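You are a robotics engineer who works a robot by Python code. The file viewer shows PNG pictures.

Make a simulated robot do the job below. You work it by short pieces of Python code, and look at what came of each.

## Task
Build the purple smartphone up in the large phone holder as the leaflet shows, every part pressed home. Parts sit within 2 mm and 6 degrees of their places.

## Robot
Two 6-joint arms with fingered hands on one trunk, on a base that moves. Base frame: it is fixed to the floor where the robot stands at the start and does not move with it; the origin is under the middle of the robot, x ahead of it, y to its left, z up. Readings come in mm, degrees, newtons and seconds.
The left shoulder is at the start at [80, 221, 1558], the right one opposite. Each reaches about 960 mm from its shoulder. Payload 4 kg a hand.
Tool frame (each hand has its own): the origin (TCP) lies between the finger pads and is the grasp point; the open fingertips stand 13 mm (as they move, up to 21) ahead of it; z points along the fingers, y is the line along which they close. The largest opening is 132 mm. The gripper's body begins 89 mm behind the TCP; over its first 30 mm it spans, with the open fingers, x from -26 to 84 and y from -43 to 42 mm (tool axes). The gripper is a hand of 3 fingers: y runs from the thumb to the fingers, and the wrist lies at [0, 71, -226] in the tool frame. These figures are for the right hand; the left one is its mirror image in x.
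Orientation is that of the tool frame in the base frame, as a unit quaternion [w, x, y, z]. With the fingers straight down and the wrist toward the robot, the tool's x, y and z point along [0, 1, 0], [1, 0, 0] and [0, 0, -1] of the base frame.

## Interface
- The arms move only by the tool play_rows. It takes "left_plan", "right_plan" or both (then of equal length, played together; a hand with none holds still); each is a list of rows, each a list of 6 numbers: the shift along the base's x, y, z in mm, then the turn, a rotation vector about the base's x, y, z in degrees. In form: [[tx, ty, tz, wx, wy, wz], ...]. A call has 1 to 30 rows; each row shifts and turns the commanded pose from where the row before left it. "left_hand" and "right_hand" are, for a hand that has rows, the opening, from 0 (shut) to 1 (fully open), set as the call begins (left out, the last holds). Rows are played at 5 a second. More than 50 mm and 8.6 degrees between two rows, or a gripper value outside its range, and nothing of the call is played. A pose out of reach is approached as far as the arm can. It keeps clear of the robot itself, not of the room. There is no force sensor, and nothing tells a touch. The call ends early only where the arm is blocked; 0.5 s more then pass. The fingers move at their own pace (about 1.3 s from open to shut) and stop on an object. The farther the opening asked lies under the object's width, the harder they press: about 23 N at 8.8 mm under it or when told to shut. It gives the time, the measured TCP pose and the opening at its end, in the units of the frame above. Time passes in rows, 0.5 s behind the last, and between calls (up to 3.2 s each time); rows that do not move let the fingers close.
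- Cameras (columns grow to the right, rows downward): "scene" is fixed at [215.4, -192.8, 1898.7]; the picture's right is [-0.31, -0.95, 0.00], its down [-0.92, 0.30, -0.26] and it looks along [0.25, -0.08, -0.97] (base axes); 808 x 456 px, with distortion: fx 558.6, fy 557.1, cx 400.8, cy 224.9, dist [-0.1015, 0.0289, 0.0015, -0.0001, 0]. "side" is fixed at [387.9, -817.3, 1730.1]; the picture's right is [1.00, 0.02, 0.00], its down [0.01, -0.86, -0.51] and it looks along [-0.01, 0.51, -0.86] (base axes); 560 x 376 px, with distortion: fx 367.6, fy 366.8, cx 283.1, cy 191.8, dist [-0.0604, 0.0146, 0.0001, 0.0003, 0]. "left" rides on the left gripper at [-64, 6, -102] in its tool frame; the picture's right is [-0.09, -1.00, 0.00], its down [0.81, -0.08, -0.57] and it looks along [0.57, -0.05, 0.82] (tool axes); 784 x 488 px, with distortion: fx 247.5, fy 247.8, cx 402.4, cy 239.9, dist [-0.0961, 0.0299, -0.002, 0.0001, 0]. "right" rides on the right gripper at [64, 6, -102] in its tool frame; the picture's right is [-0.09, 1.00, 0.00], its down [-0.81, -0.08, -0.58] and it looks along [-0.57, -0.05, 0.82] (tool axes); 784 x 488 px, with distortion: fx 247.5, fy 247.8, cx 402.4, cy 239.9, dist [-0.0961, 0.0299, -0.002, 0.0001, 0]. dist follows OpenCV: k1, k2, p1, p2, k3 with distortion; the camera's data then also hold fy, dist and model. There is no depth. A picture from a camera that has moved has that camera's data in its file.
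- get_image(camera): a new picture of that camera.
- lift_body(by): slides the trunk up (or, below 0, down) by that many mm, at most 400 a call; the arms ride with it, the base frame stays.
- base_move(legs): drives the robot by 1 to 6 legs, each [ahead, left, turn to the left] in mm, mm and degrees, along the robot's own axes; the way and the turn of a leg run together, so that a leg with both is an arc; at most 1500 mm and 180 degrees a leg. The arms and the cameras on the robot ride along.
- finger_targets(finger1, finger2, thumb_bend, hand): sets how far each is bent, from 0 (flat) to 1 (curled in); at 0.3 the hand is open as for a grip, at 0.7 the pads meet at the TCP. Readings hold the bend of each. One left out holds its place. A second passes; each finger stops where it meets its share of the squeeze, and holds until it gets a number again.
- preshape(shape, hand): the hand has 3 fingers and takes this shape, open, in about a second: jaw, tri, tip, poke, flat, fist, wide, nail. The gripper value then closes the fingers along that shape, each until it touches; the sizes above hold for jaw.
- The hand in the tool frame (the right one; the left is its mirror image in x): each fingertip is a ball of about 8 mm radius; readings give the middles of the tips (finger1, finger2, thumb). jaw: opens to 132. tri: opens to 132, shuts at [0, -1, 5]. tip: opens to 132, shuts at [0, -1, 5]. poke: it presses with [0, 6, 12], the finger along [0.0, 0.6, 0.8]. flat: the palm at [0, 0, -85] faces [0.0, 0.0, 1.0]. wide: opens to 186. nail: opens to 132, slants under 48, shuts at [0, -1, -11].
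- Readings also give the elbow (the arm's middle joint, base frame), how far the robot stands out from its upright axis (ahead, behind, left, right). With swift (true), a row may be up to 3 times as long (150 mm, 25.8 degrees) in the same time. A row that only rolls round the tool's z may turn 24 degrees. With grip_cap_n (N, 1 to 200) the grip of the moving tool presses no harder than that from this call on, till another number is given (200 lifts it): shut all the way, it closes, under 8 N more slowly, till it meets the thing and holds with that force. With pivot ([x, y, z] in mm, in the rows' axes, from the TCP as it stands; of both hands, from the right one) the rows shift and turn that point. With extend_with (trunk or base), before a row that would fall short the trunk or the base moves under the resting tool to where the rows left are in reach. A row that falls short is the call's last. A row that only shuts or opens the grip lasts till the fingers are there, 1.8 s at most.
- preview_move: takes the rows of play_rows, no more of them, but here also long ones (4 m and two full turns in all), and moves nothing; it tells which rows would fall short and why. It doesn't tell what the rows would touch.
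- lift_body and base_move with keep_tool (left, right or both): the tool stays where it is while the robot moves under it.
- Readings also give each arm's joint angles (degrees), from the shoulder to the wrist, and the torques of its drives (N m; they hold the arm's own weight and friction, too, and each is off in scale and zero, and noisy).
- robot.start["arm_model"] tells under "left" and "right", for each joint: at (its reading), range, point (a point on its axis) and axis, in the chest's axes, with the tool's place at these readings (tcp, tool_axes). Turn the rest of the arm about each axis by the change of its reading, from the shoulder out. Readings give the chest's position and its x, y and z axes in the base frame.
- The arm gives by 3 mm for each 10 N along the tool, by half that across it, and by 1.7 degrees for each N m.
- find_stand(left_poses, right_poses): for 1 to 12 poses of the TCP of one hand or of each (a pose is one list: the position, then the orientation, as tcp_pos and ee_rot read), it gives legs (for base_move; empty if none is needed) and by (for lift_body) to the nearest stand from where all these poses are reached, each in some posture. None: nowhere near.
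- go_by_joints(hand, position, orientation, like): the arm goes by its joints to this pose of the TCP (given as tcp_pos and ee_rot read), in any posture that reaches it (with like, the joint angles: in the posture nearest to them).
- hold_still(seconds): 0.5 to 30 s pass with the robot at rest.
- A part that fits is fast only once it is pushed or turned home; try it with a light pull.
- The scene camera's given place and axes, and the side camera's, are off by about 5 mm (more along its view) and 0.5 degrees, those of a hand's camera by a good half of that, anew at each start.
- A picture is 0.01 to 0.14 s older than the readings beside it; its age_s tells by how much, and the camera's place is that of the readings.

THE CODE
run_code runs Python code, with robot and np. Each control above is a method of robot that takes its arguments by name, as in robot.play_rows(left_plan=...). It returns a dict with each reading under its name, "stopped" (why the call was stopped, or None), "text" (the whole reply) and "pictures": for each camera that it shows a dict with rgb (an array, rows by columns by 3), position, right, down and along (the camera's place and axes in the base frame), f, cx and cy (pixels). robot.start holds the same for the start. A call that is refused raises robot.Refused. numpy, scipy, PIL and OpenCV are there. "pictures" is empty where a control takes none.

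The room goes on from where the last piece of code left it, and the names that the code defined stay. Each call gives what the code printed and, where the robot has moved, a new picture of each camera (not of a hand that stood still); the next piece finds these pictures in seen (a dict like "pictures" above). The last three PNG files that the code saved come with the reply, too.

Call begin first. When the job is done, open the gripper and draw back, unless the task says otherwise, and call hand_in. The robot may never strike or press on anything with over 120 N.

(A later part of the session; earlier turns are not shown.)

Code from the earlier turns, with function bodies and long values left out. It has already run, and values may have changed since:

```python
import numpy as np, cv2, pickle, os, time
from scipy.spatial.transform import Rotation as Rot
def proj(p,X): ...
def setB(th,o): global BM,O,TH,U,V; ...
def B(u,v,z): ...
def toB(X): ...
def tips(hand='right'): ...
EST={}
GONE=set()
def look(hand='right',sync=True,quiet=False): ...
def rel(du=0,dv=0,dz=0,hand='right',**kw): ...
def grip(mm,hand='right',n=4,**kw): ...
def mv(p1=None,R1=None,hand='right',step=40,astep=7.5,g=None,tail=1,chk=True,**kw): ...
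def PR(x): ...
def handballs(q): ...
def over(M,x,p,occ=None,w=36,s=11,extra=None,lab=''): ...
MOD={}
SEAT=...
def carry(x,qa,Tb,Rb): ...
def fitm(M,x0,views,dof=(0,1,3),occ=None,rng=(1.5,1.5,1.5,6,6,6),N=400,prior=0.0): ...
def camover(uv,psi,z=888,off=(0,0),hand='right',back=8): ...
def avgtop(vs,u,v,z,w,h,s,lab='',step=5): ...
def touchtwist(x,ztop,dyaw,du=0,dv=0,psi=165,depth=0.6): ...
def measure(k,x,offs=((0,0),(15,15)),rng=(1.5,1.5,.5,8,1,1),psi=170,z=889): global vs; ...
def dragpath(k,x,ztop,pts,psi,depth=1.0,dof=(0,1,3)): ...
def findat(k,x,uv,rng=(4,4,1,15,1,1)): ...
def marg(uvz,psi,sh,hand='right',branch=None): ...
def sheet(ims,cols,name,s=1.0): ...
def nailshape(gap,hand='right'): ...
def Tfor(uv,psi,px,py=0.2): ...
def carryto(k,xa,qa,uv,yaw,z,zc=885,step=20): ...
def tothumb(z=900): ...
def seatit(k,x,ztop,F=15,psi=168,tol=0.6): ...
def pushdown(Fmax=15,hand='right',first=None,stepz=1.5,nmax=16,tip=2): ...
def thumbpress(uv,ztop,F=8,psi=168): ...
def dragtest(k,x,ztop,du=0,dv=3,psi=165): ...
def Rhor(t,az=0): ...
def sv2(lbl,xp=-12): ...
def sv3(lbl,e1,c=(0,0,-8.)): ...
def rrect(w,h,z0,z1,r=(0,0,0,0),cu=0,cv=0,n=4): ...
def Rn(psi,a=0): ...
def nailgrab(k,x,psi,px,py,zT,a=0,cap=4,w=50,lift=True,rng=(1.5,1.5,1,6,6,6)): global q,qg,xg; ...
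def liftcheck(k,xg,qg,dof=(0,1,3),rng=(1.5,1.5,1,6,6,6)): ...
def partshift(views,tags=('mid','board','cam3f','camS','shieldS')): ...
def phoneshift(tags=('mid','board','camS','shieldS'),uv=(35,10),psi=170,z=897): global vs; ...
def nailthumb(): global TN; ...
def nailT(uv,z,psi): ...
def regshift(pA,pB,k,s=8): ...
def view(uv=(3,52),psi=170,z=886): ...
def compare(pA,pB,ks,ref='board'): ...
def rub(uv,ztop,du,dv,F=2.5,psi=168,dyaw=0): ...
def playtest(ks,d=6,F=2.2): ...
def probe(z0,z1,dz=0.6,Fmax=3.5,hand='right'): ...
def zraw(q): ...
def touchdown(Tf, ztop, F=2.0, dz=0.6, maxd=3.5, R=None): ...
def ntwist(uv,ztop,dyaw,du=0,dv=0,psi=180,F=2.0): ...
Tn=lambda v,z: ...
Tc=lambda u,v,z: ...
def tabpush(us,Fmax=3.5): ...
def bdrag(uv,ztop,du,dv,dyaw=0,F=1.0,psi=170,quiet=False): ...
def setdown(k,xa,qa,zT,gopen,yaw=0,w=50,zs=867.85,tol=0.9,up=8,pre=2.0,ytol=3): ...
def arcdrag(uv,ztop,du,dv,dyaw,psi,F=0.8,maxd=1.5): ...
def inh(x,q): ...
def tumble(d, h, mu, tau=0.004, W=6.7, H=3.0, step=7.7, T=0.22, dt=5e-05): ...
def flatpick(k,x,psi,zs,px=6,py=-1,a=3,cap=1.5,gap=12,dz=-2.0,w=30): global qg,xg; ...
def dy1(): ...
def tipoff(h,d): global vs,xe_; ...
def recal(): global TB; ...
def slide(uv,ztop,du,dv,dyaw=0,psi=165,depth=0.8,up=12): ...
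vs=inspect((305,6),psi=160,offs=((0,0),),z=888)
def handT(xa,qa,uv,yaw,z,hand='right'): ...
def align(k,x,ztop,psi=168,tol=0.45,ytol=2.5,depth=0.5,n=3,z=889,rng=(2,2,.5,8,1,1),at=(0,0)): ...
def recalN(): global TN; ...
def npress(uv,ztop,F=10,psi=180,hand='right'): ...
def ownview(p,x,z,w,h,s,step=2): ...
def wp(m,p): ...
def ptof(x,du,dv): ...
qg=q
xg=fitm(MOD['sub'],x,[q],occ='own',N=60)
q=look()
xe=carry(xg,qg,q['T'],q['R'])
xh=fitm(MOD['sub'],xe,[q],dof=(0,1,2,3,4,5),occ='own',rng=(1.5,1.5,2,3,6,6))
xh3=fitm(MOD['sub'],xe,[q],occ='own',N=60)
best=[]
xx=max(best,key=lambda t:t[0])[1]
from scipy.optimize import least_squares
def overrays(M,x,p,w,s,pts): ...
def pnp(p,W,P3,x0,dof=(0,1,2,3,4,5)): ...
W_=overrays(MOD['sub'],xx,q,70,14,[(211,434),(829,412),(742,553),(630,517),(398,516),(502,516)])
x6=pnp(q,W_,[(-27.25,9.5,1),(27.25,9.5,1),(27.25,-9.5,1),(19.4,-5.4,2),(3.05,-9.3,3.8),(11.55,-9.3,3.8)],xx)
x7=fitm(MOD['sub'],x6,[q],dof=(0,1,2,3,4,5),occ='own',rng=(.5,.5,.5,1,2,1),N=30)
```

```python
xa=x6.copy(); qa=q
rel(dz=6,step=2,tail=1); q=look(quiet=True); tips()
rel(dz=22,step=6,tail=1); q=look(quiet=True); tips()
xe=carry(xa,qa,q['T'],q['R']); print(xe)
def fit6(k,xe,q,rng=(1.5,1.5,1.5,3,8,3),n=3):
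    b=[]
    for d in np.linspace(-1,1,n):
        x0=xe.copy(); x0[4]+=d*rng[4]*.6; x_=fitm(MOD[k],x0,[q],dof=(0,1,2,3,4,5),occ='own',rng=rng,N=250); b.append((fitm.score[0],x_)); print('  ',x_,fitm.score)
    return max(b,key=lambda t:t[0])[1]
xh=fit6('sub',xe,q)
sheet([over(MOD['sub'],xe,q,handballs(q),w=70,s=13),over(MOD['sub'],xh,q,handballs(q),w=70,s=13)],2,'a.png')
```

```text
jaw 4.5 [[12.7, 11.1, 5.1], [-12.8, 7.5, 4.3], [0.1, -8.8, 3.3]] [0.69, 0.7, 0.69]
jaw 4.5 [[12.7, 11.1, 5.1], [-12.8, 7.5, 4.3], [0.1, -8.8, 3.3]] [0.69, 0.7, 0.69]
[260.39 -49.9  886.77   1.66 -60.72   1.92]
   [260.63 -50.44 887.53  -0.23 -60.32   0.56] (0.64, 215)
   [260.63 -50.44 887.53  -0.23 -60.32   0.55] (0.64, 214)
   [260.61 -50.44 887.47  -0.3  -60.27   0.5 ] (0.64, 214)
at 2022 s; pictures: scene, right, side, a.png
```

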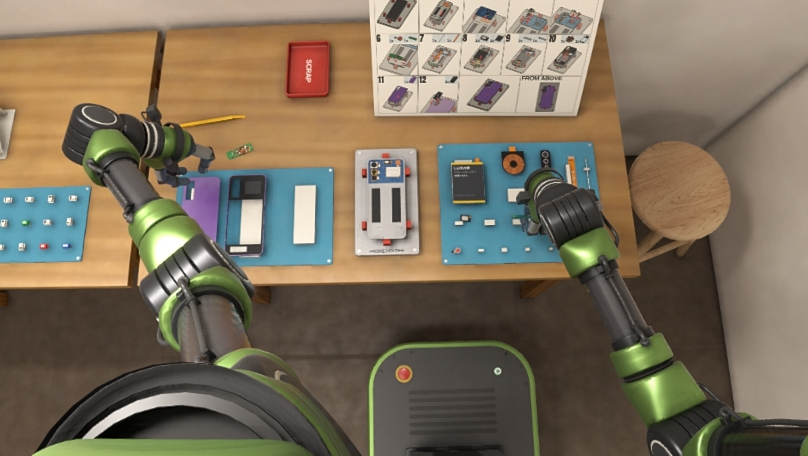

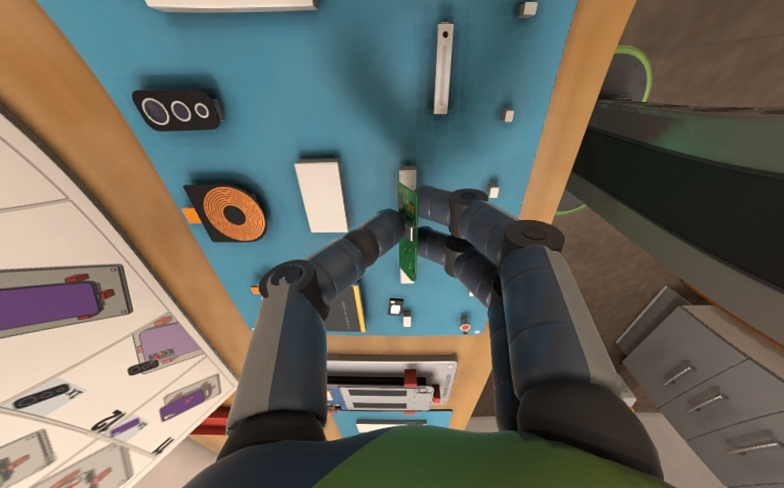

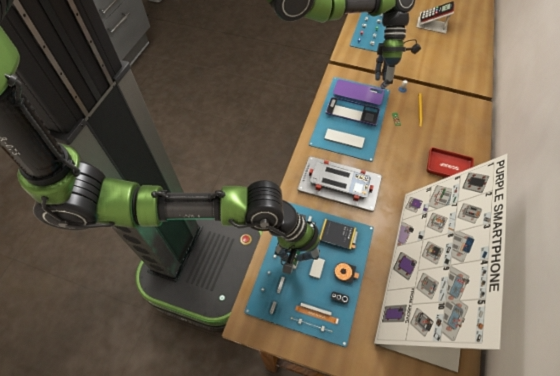

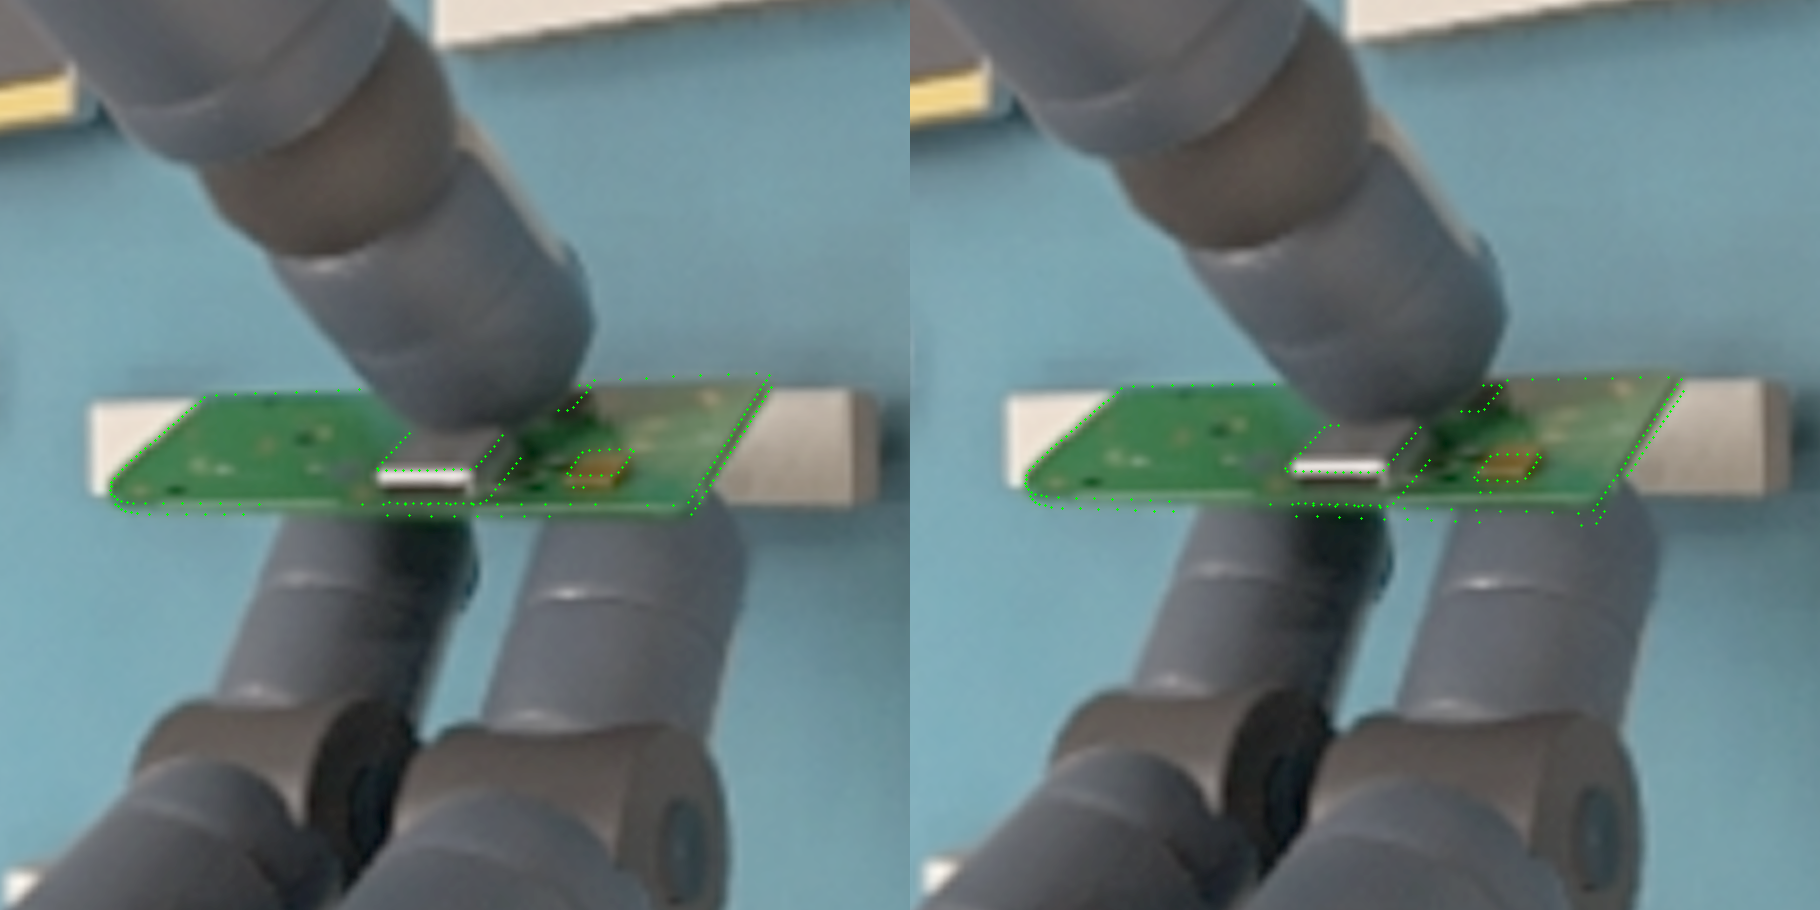

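```python
xa=(xe+xh)/2; qa=q
def bp(x,p): return B(*x[:3])+PR(x)@np.array(p,float)
def Tedge(xa,qa,p,target,yaw=0):
    T,R=EST['right']; xe=carry(xa,qa,T,R); Rz=Rot.from_euler('z',yaw-xe[3],degrees=True).as_matrix(); return B(*target)+Rz@(T-bp(xe,p)),Rz@R
T1,R1=Tedge(xa,qa,(0,9.5,0),(-6.7,-61.3,881)); mv(T1,R1,step=20,tail=2); q=look(); tips()
T1,R1=Tedge(xa,qa,(0,9.5,0),(-6.7,-61.3,872)); mv(T1,R1,step=5,tail=2); q=look(); tips()
xe=carry(xa,qa,q['T'],q['R']); print(xe); xh=fit6('sub',xe,q,rng=(1,1,1,2,3,2),n=1)
for x_ in (xe,xh): print(toB(bp(x_,(-27.25,9.5,0))),toB(bp(x_,(27.25,9.5,0))))
SEAT['sub']=np.array([-6.7,-69.6,866.8,0,0,0])
sheet([over(MOD['sub'],xe,q,handballs(q),w=80,s=12),over(MOD['sub'],xh,q,handballs(q),w=80,s=12,extra=SEAT['sub'])],2,'a.png')
```

```text
look r 1031 T [  2.88 -62.81 897.71] dev [0.88 1.87 1.83] rot [0.12 0.07 0.16] n 18 sz 0.12
jaw 4.5 [[12.7, 11.1, 5.1], [-12.8, 7.5, 4.3], [0.1, -8.8, 3.3]] [0.69, 0.7, 0.69]
look r 1032 T [  1.16 -65.44 886.58] dev [-0.86 -0.72 -0.29] rot [-0.02  0.07  0.21] n 17 sz 0.12
jaw 4.7 [[12.7, 11.1, 5.1], [-12.8, 7.5, 4.3], [0.3, -8.5, 2.5]] [0.68, 0.7, 0.69]
[ -7.45 -66.74 879.98   0.25 -60.43   1.4 ]
   [ -8.49 -67.07 879.02  -0.79 -59.82   1.01] (0.65, 183)
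[-34.83 -61.85 872.27] [ 19.66 -62.26 871.17]
[-35.74 -61.69 871.2 ] [ 18.74 -62.9  870.4 ]
at 2027 s; pictures: scene, right, side, a.png
```

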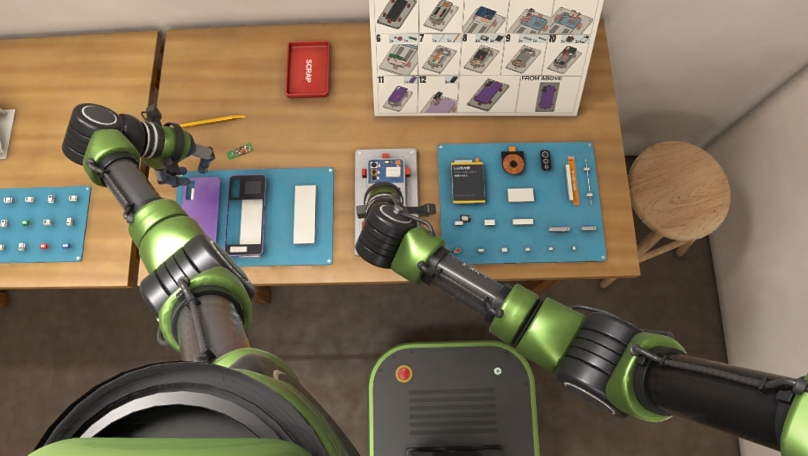

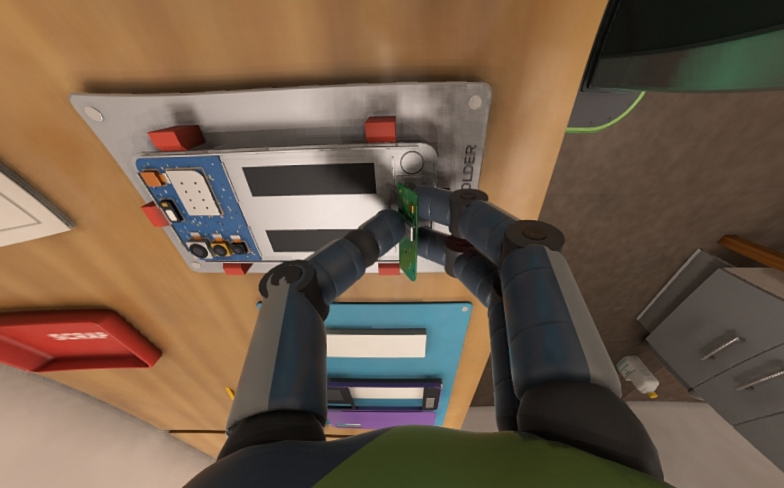

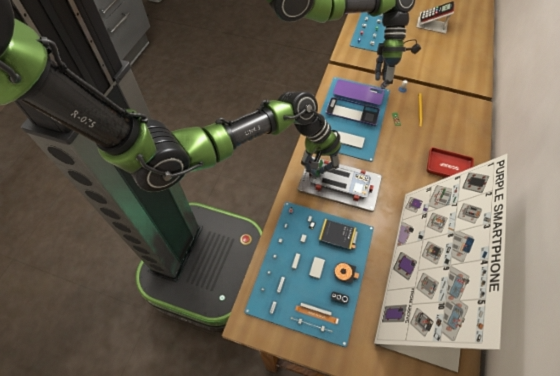

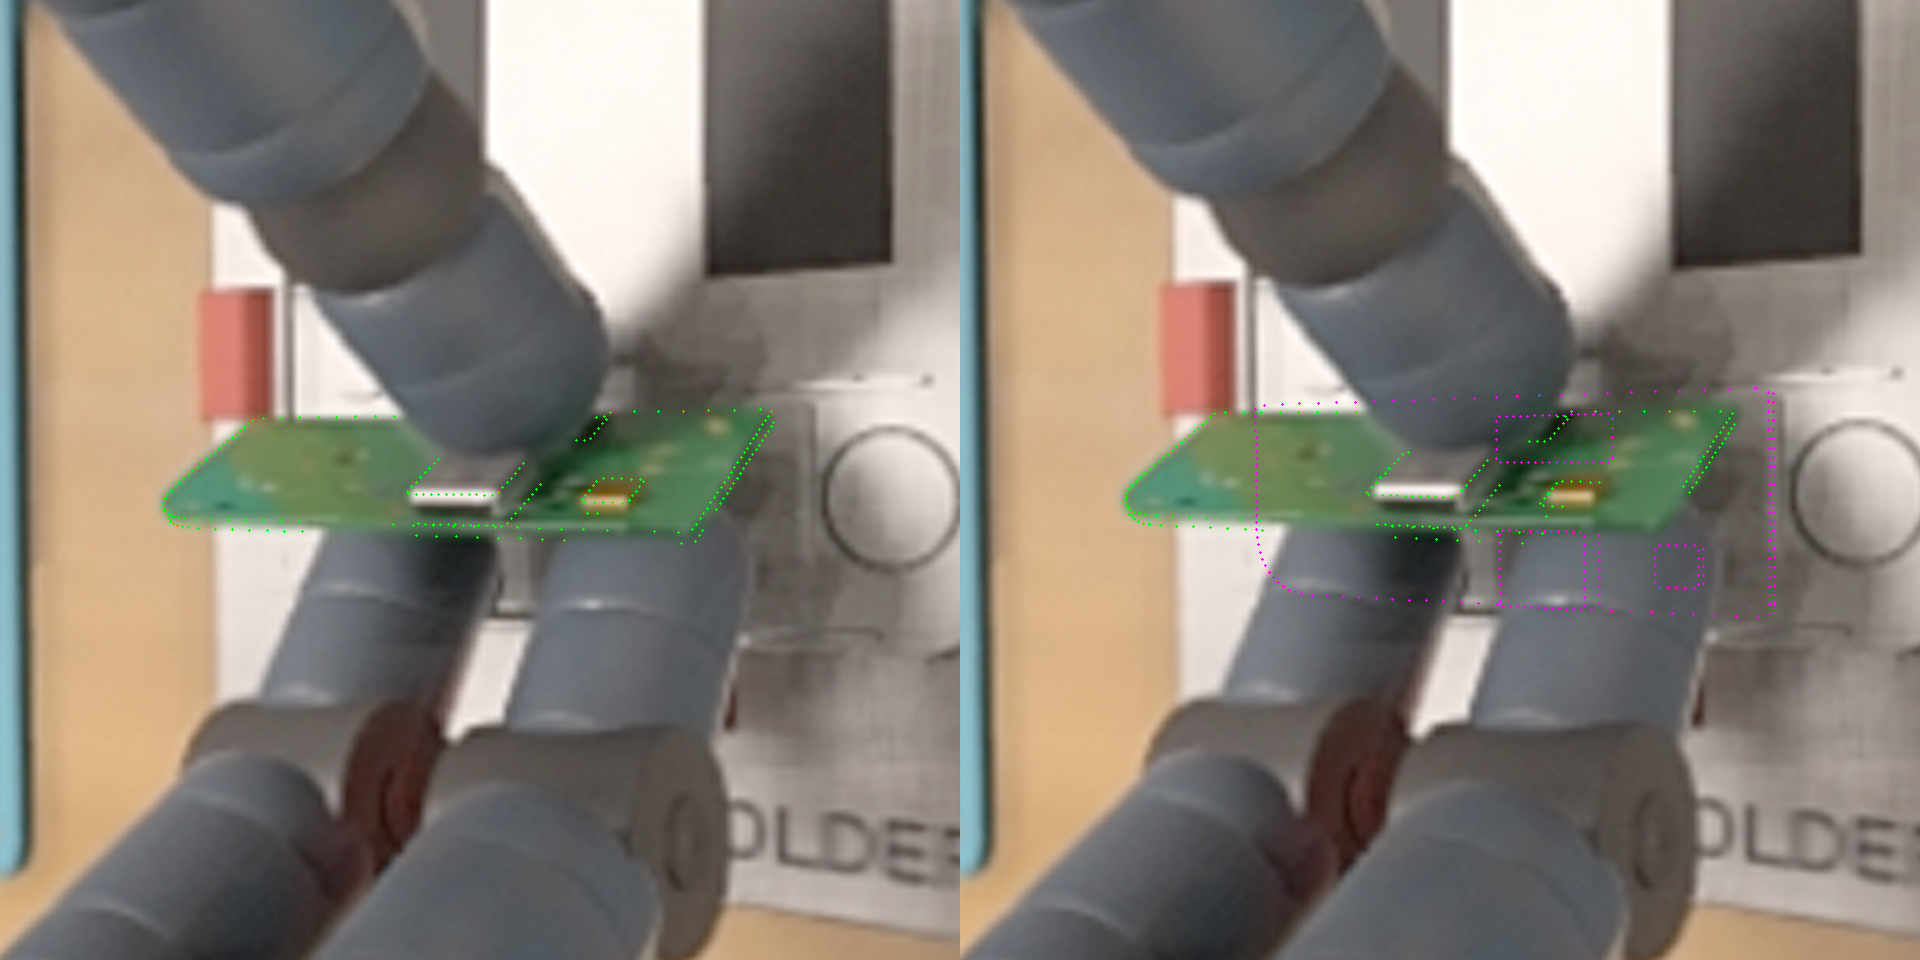

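```python
xa=(xe*2+xh)/3; qa=q
for i in range(4):
    T1,R1=Tedge(xa,qa,(0,9.5,0),(-6.6,-61.2,868)); T1[2]=883.2; mv(T1,R1 if i==0 else EST['right'][1],step=2,tail=2); q=look(quiet=True); xe=carry(xa,qa,q['T'],q['R']); e=toB(bp(xe,(0,9.5,0))); print(e,xe[3],q['T'][2])
    if np.abs(e[:2]-[-6.6,-61.2]).max()<0.35 and abs(q['T'][2]-883.2)<0.4: break
im0=over(MOD['sub'],xe,q,handballs(q),w=80,s=12,extra=SEAT['sub'])
grip(10,n=5); tips(); q=look(sync=False,quiet=True)
im1=over(MOD['sub'],xe,q,handballs(q),w=80,s=12,extra=SEAT['sub'])
sheet([im0,im1],2,'a.png')
```

```text
[ -6.21 -60.99 867.8 ] -0.07123357770705466 882.9550603323054
[ -6.26 -61.03 867.8 ] -0.07750386069907456 882.9562886973001
jaw 8.6 [[12.4, 12.6, 5.6], [-11.9, 13.4, 5.4], [0.5, -14.6, 4.3]] [0.67, 0.67, 0.67]
at 2030 s; pictures: scene, right, side, a.png
```

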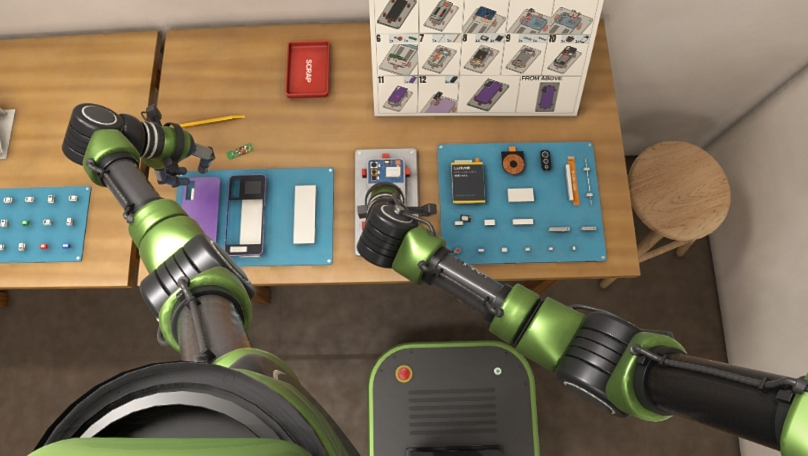

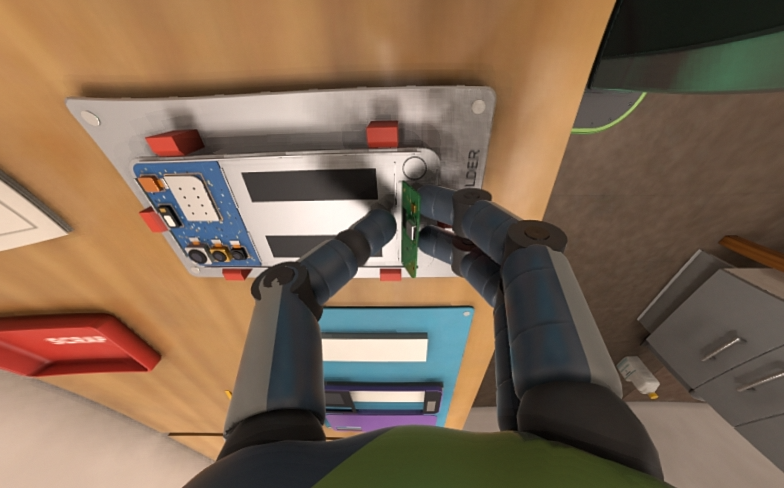

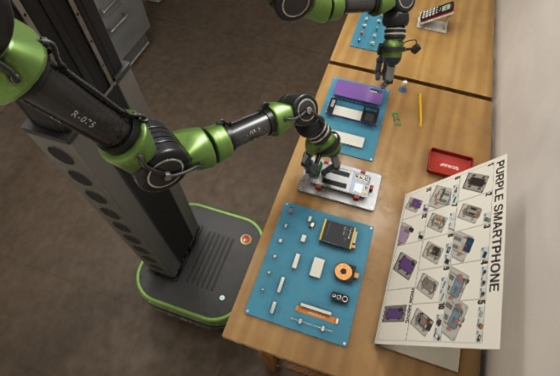

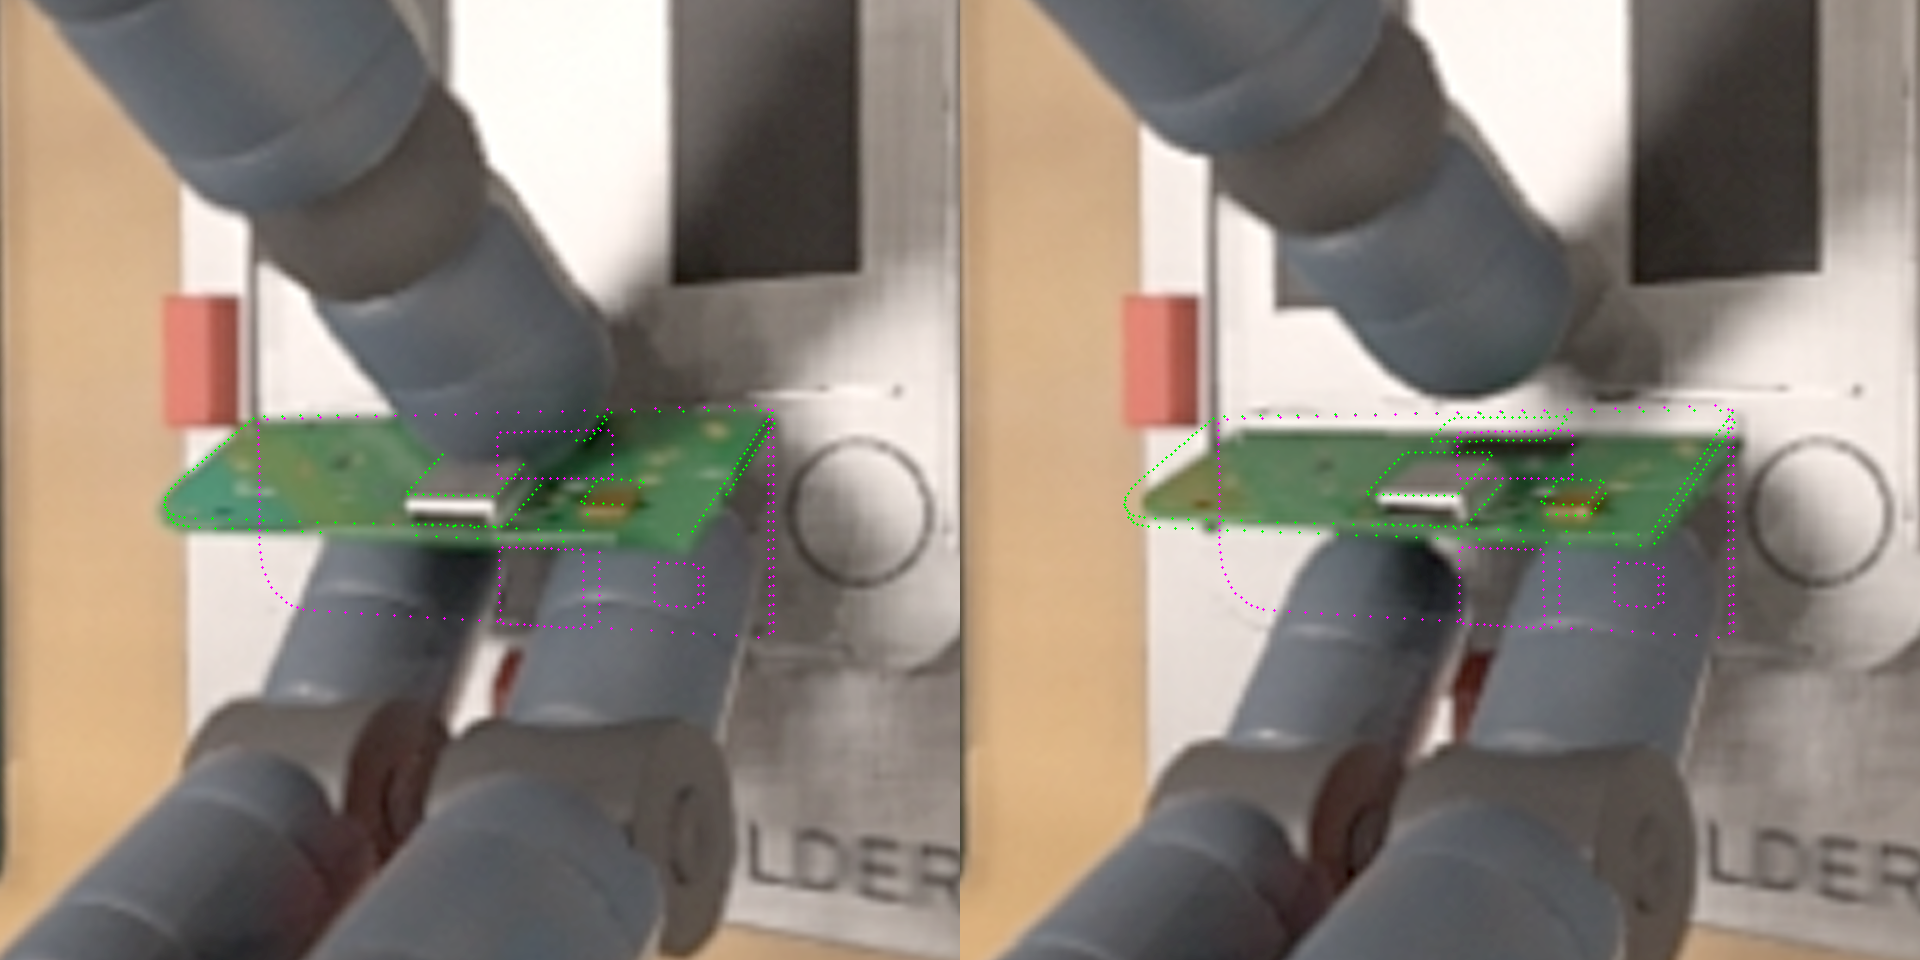

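```python
ims=[]
for g_ in (18,26,36):
    grip(g_,n=4); tips(); q=look(sync=False,quiet=True); ims.append(over(MOD['sub'],SEAT['sub'],q,handballs(q),w=80,s=8))
sheet(ims,3,'a.png')
```

```text
jaw 17.2 [[12.0, 16.4, 5.6], [-12.0, 16.4, 5.1], [0.0, -18.5, 4.3]] [0.65, 0.65, 0.65]
jaw 24.7 [[11.7, 21.2, 5.8], [-11.9, 20.4, 4.8], [-0.3, -21.5, 4.0]] [0.62, 0.62, 0.62]
jaw 34.6 [[11.9, 26.3, 6.0], [-12.9, 25.7, 5.0], [-0.2, -26.7, 3.7]] [0.59, 0.59, 0.59]
at 2034 s; pictures: scene, right, side, a.png
```

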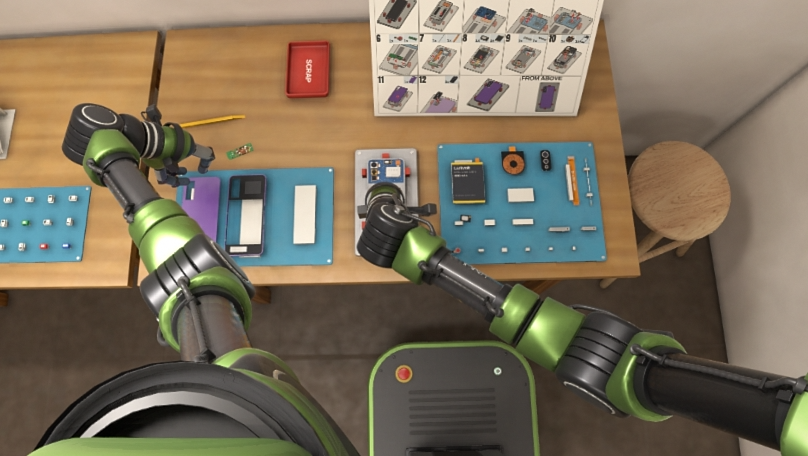

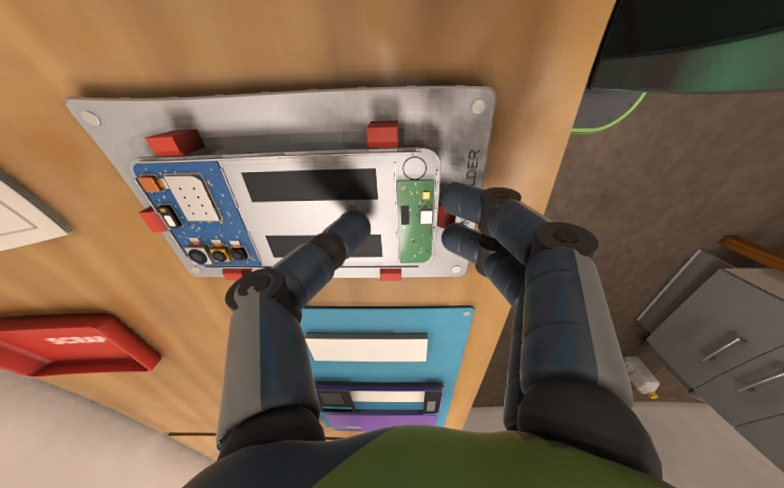

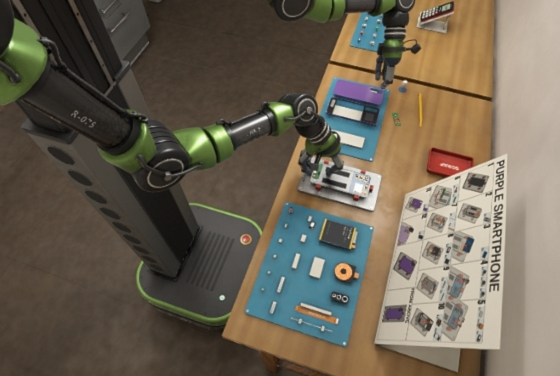

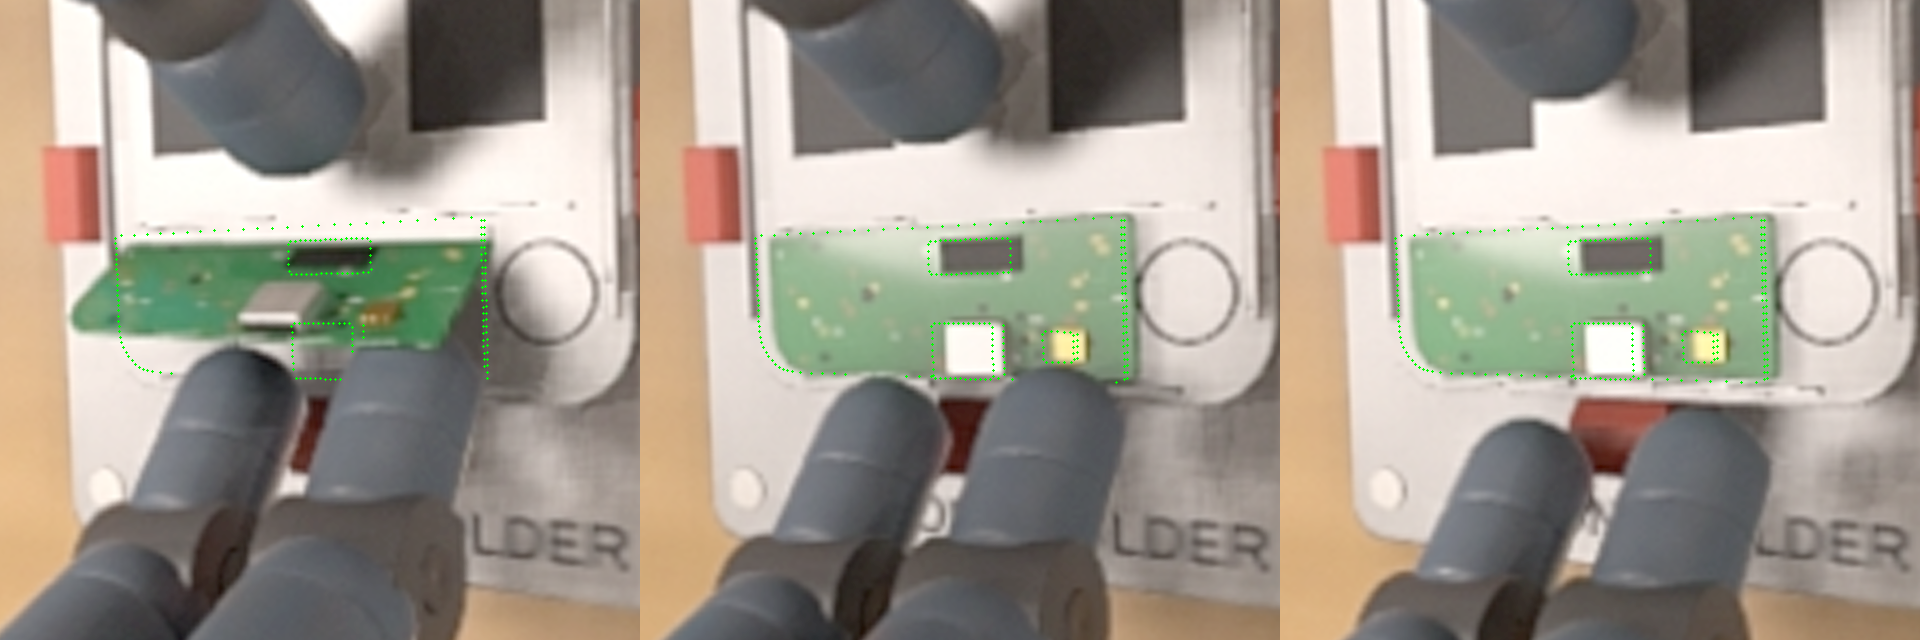

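```python
tothumb()
x=measure('sub',[-5,-69.6,867.1,0,0,0],offs=((0,0),(15,15)),rng=(2,1.5,.5,2,1,1))
x5=fitm(MOD['sub'],x,vs,dof=(0,1,2,3,4,5),occ='own',rng=(.5,.5,.5,1,2,2),N=60); print(x5,fitm.score)
sheet([avgtop(vs[:1],-2,-68,867.85,84,40,14)],1,'a.png')
```

```text
fingers 144.8 [[12.3, 104.0, -13.0], [-12.1, 103.5, -12.9], [0.1, -55.1, 5.3]] [0.0, 0.0, 0.42]
TB [  0.   -54.77   4.34] [  0.   -54.6    4.65] [  0.1 -55.1   5.3]
sub [ -4.6  -69.48 867.1    0.82] (0.69, 411) err [2.1  0.12]
[ -4.68 -69.51 866.11   0.76   1.33  -0.13] (0.7, 428)
at 2043 s; pictures: scene, right, side, a.png
```

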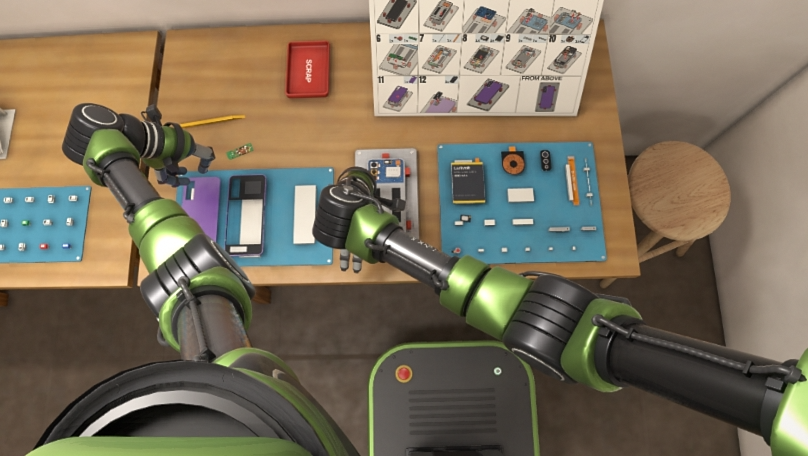

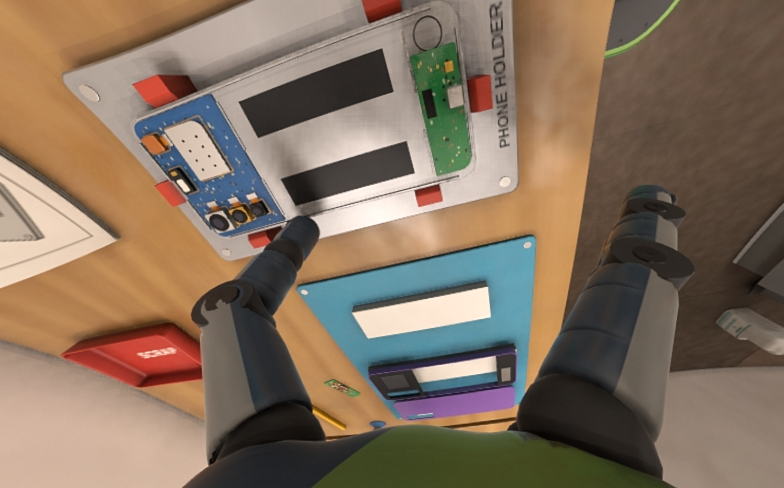

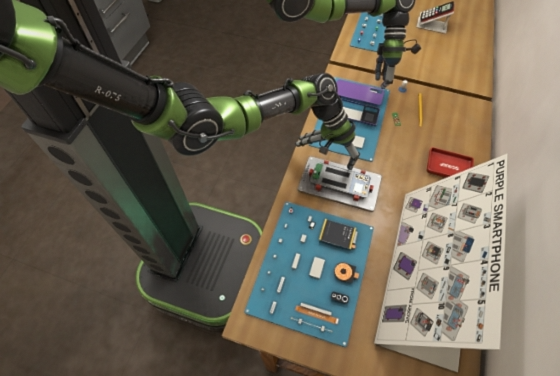

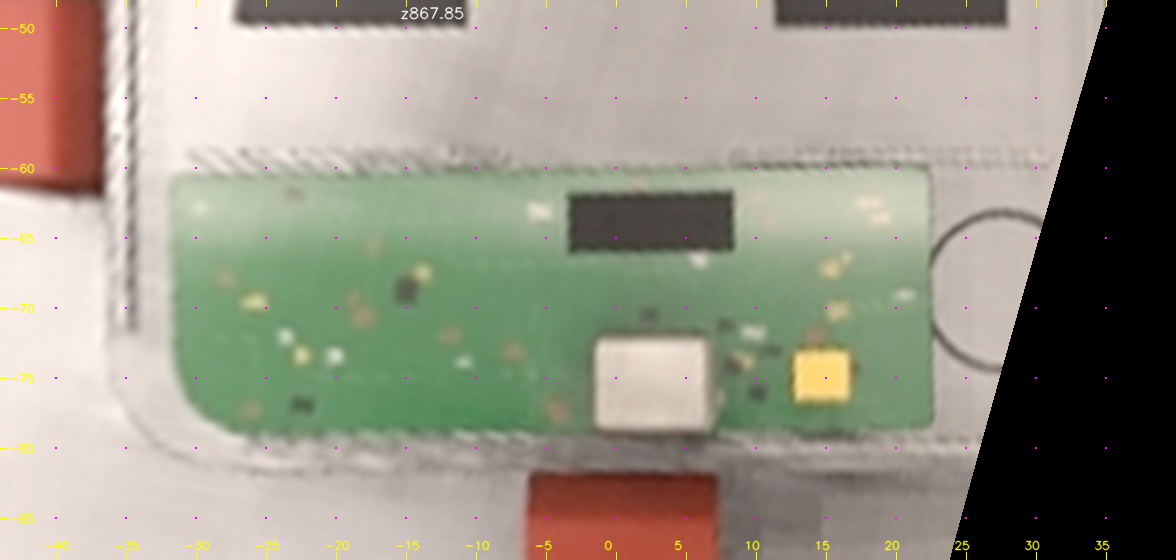

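```python
slide(ptof(x,7.3,-6.2),871.0,-2.4,-0.1,psi=172,depth=0.7)
x=measure('sub',[-6.5,-69.6,866.85,0,0,0],offs=((0,0),),rng=(2,1.5,.5,2,1,1))
sheet([avgtop(vs[:1],-2,-68,867.85,84,40,14)],1,'a.png')
```

```text
slide [  2.62 -75.27 870.61] -> [  0.58 -75.46 870.39]
sub [ -5.37 -69.96 866.85   0.  ] (0.7, 208) err [ 1.33 -0.36]
at 2052 s; pictures: scene, right, side, a.png
```

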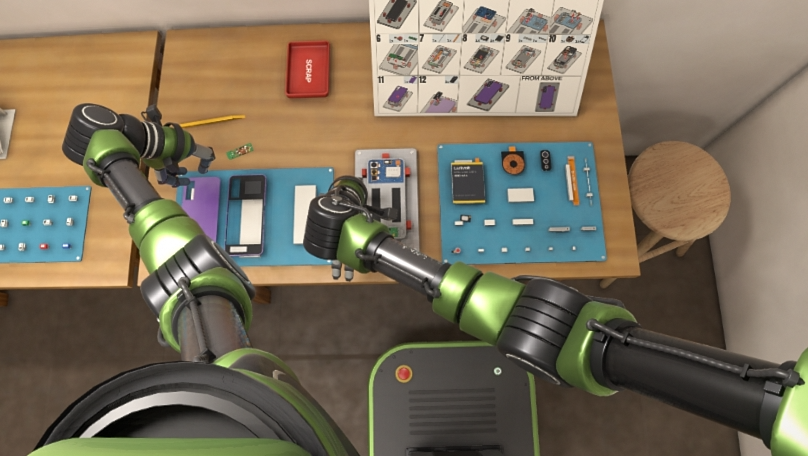

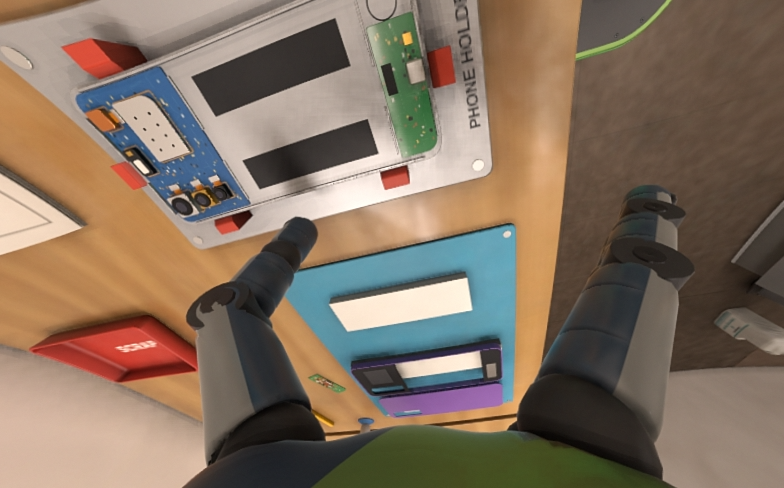

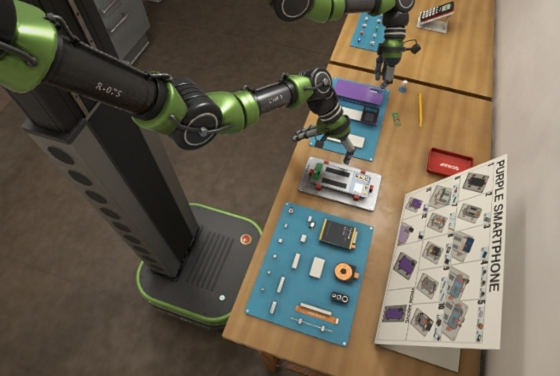

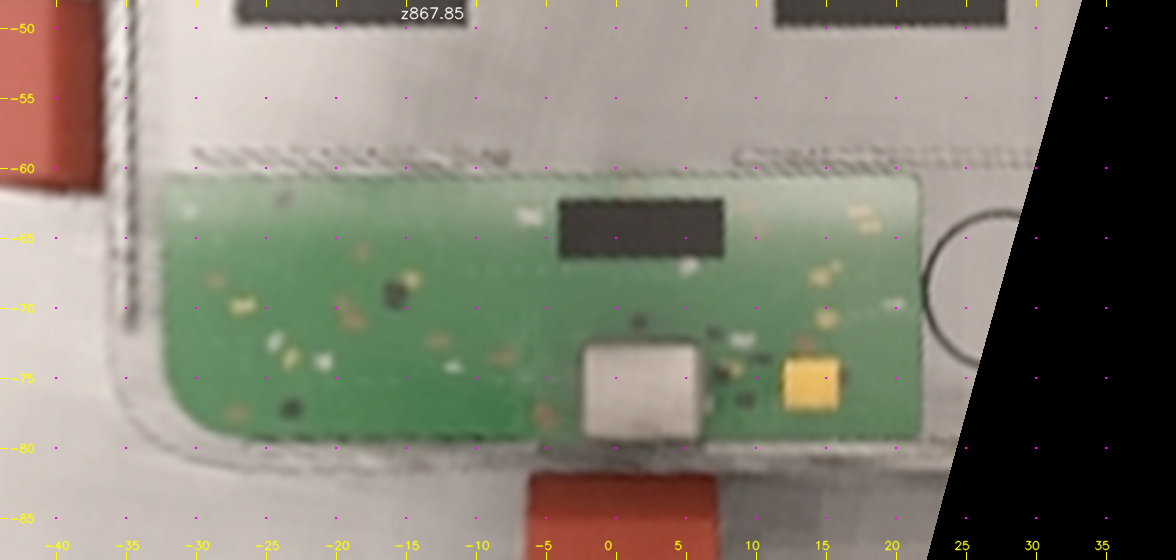

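```python
slide(ptof(x,7.3,-6.0),870.7,-1.8,0.45,psi=172,depth=0.8)
x=measure('sub',[-6.5,-69.6,866.85,0,0,0],offs=((0,0),),rng=(2,1.5,.5,2,1,1))
sheet([avgtop(vs[:1],-2,-68,867.85,84,40,14)],1,'a.png')
```

```text
slide [  1.03 -76.51 870.34] -> [ -0.23 -75.94 869.47]
sub [ -5.88 -69.75 866.85  -0.31] (0.7, 208) err [ 0.82 -0.15]
at 2061 s; pictures: scene, side, a.png
```

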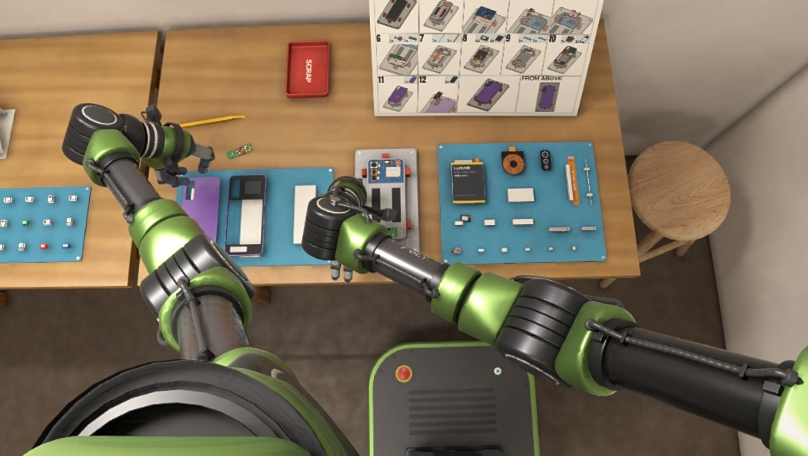

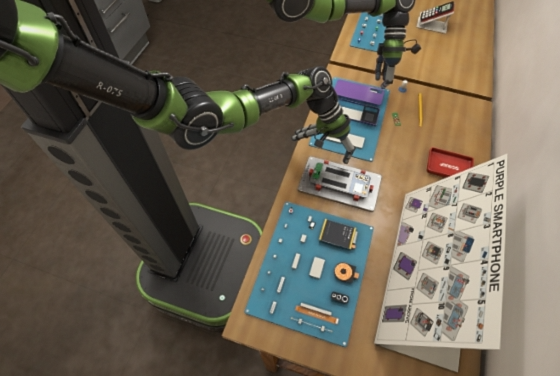

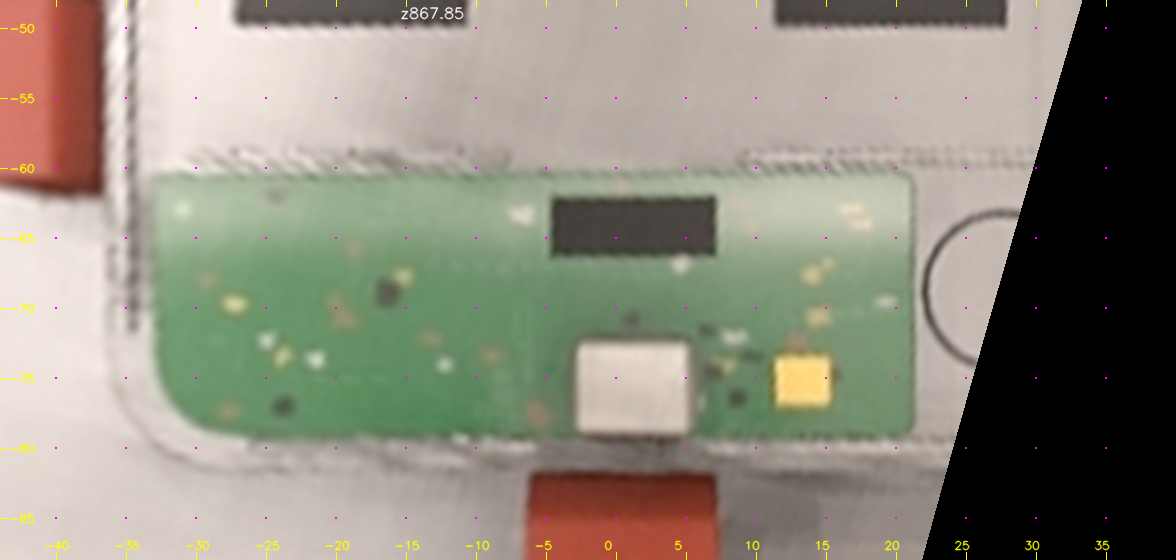

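```python
slide(ptof(x,8.0,-5.8),870.7,-2.2,0.2,psi=172,depth=0.8)
x=measure('sub',[-6.5,-69.6,866.85,0,0,0],offs=((0,0),(22,0)),rng=(2,1.5,.5,2,1,1))
sheet([avgtop(vs[i:i+1],-2,-68,867.85,84,34,14) for i in (0,1)],1,'a.png')
```

```text
slide [  2.77 -75.17 870.05] -> [  0.13 -74.82 868.96]
sub [ -6.81 -69.57 866.85  -0.5 ] (0.66, 425) err [-0.11  0.03]
at 2070 s; pictures: scene, right, side, a.png
```

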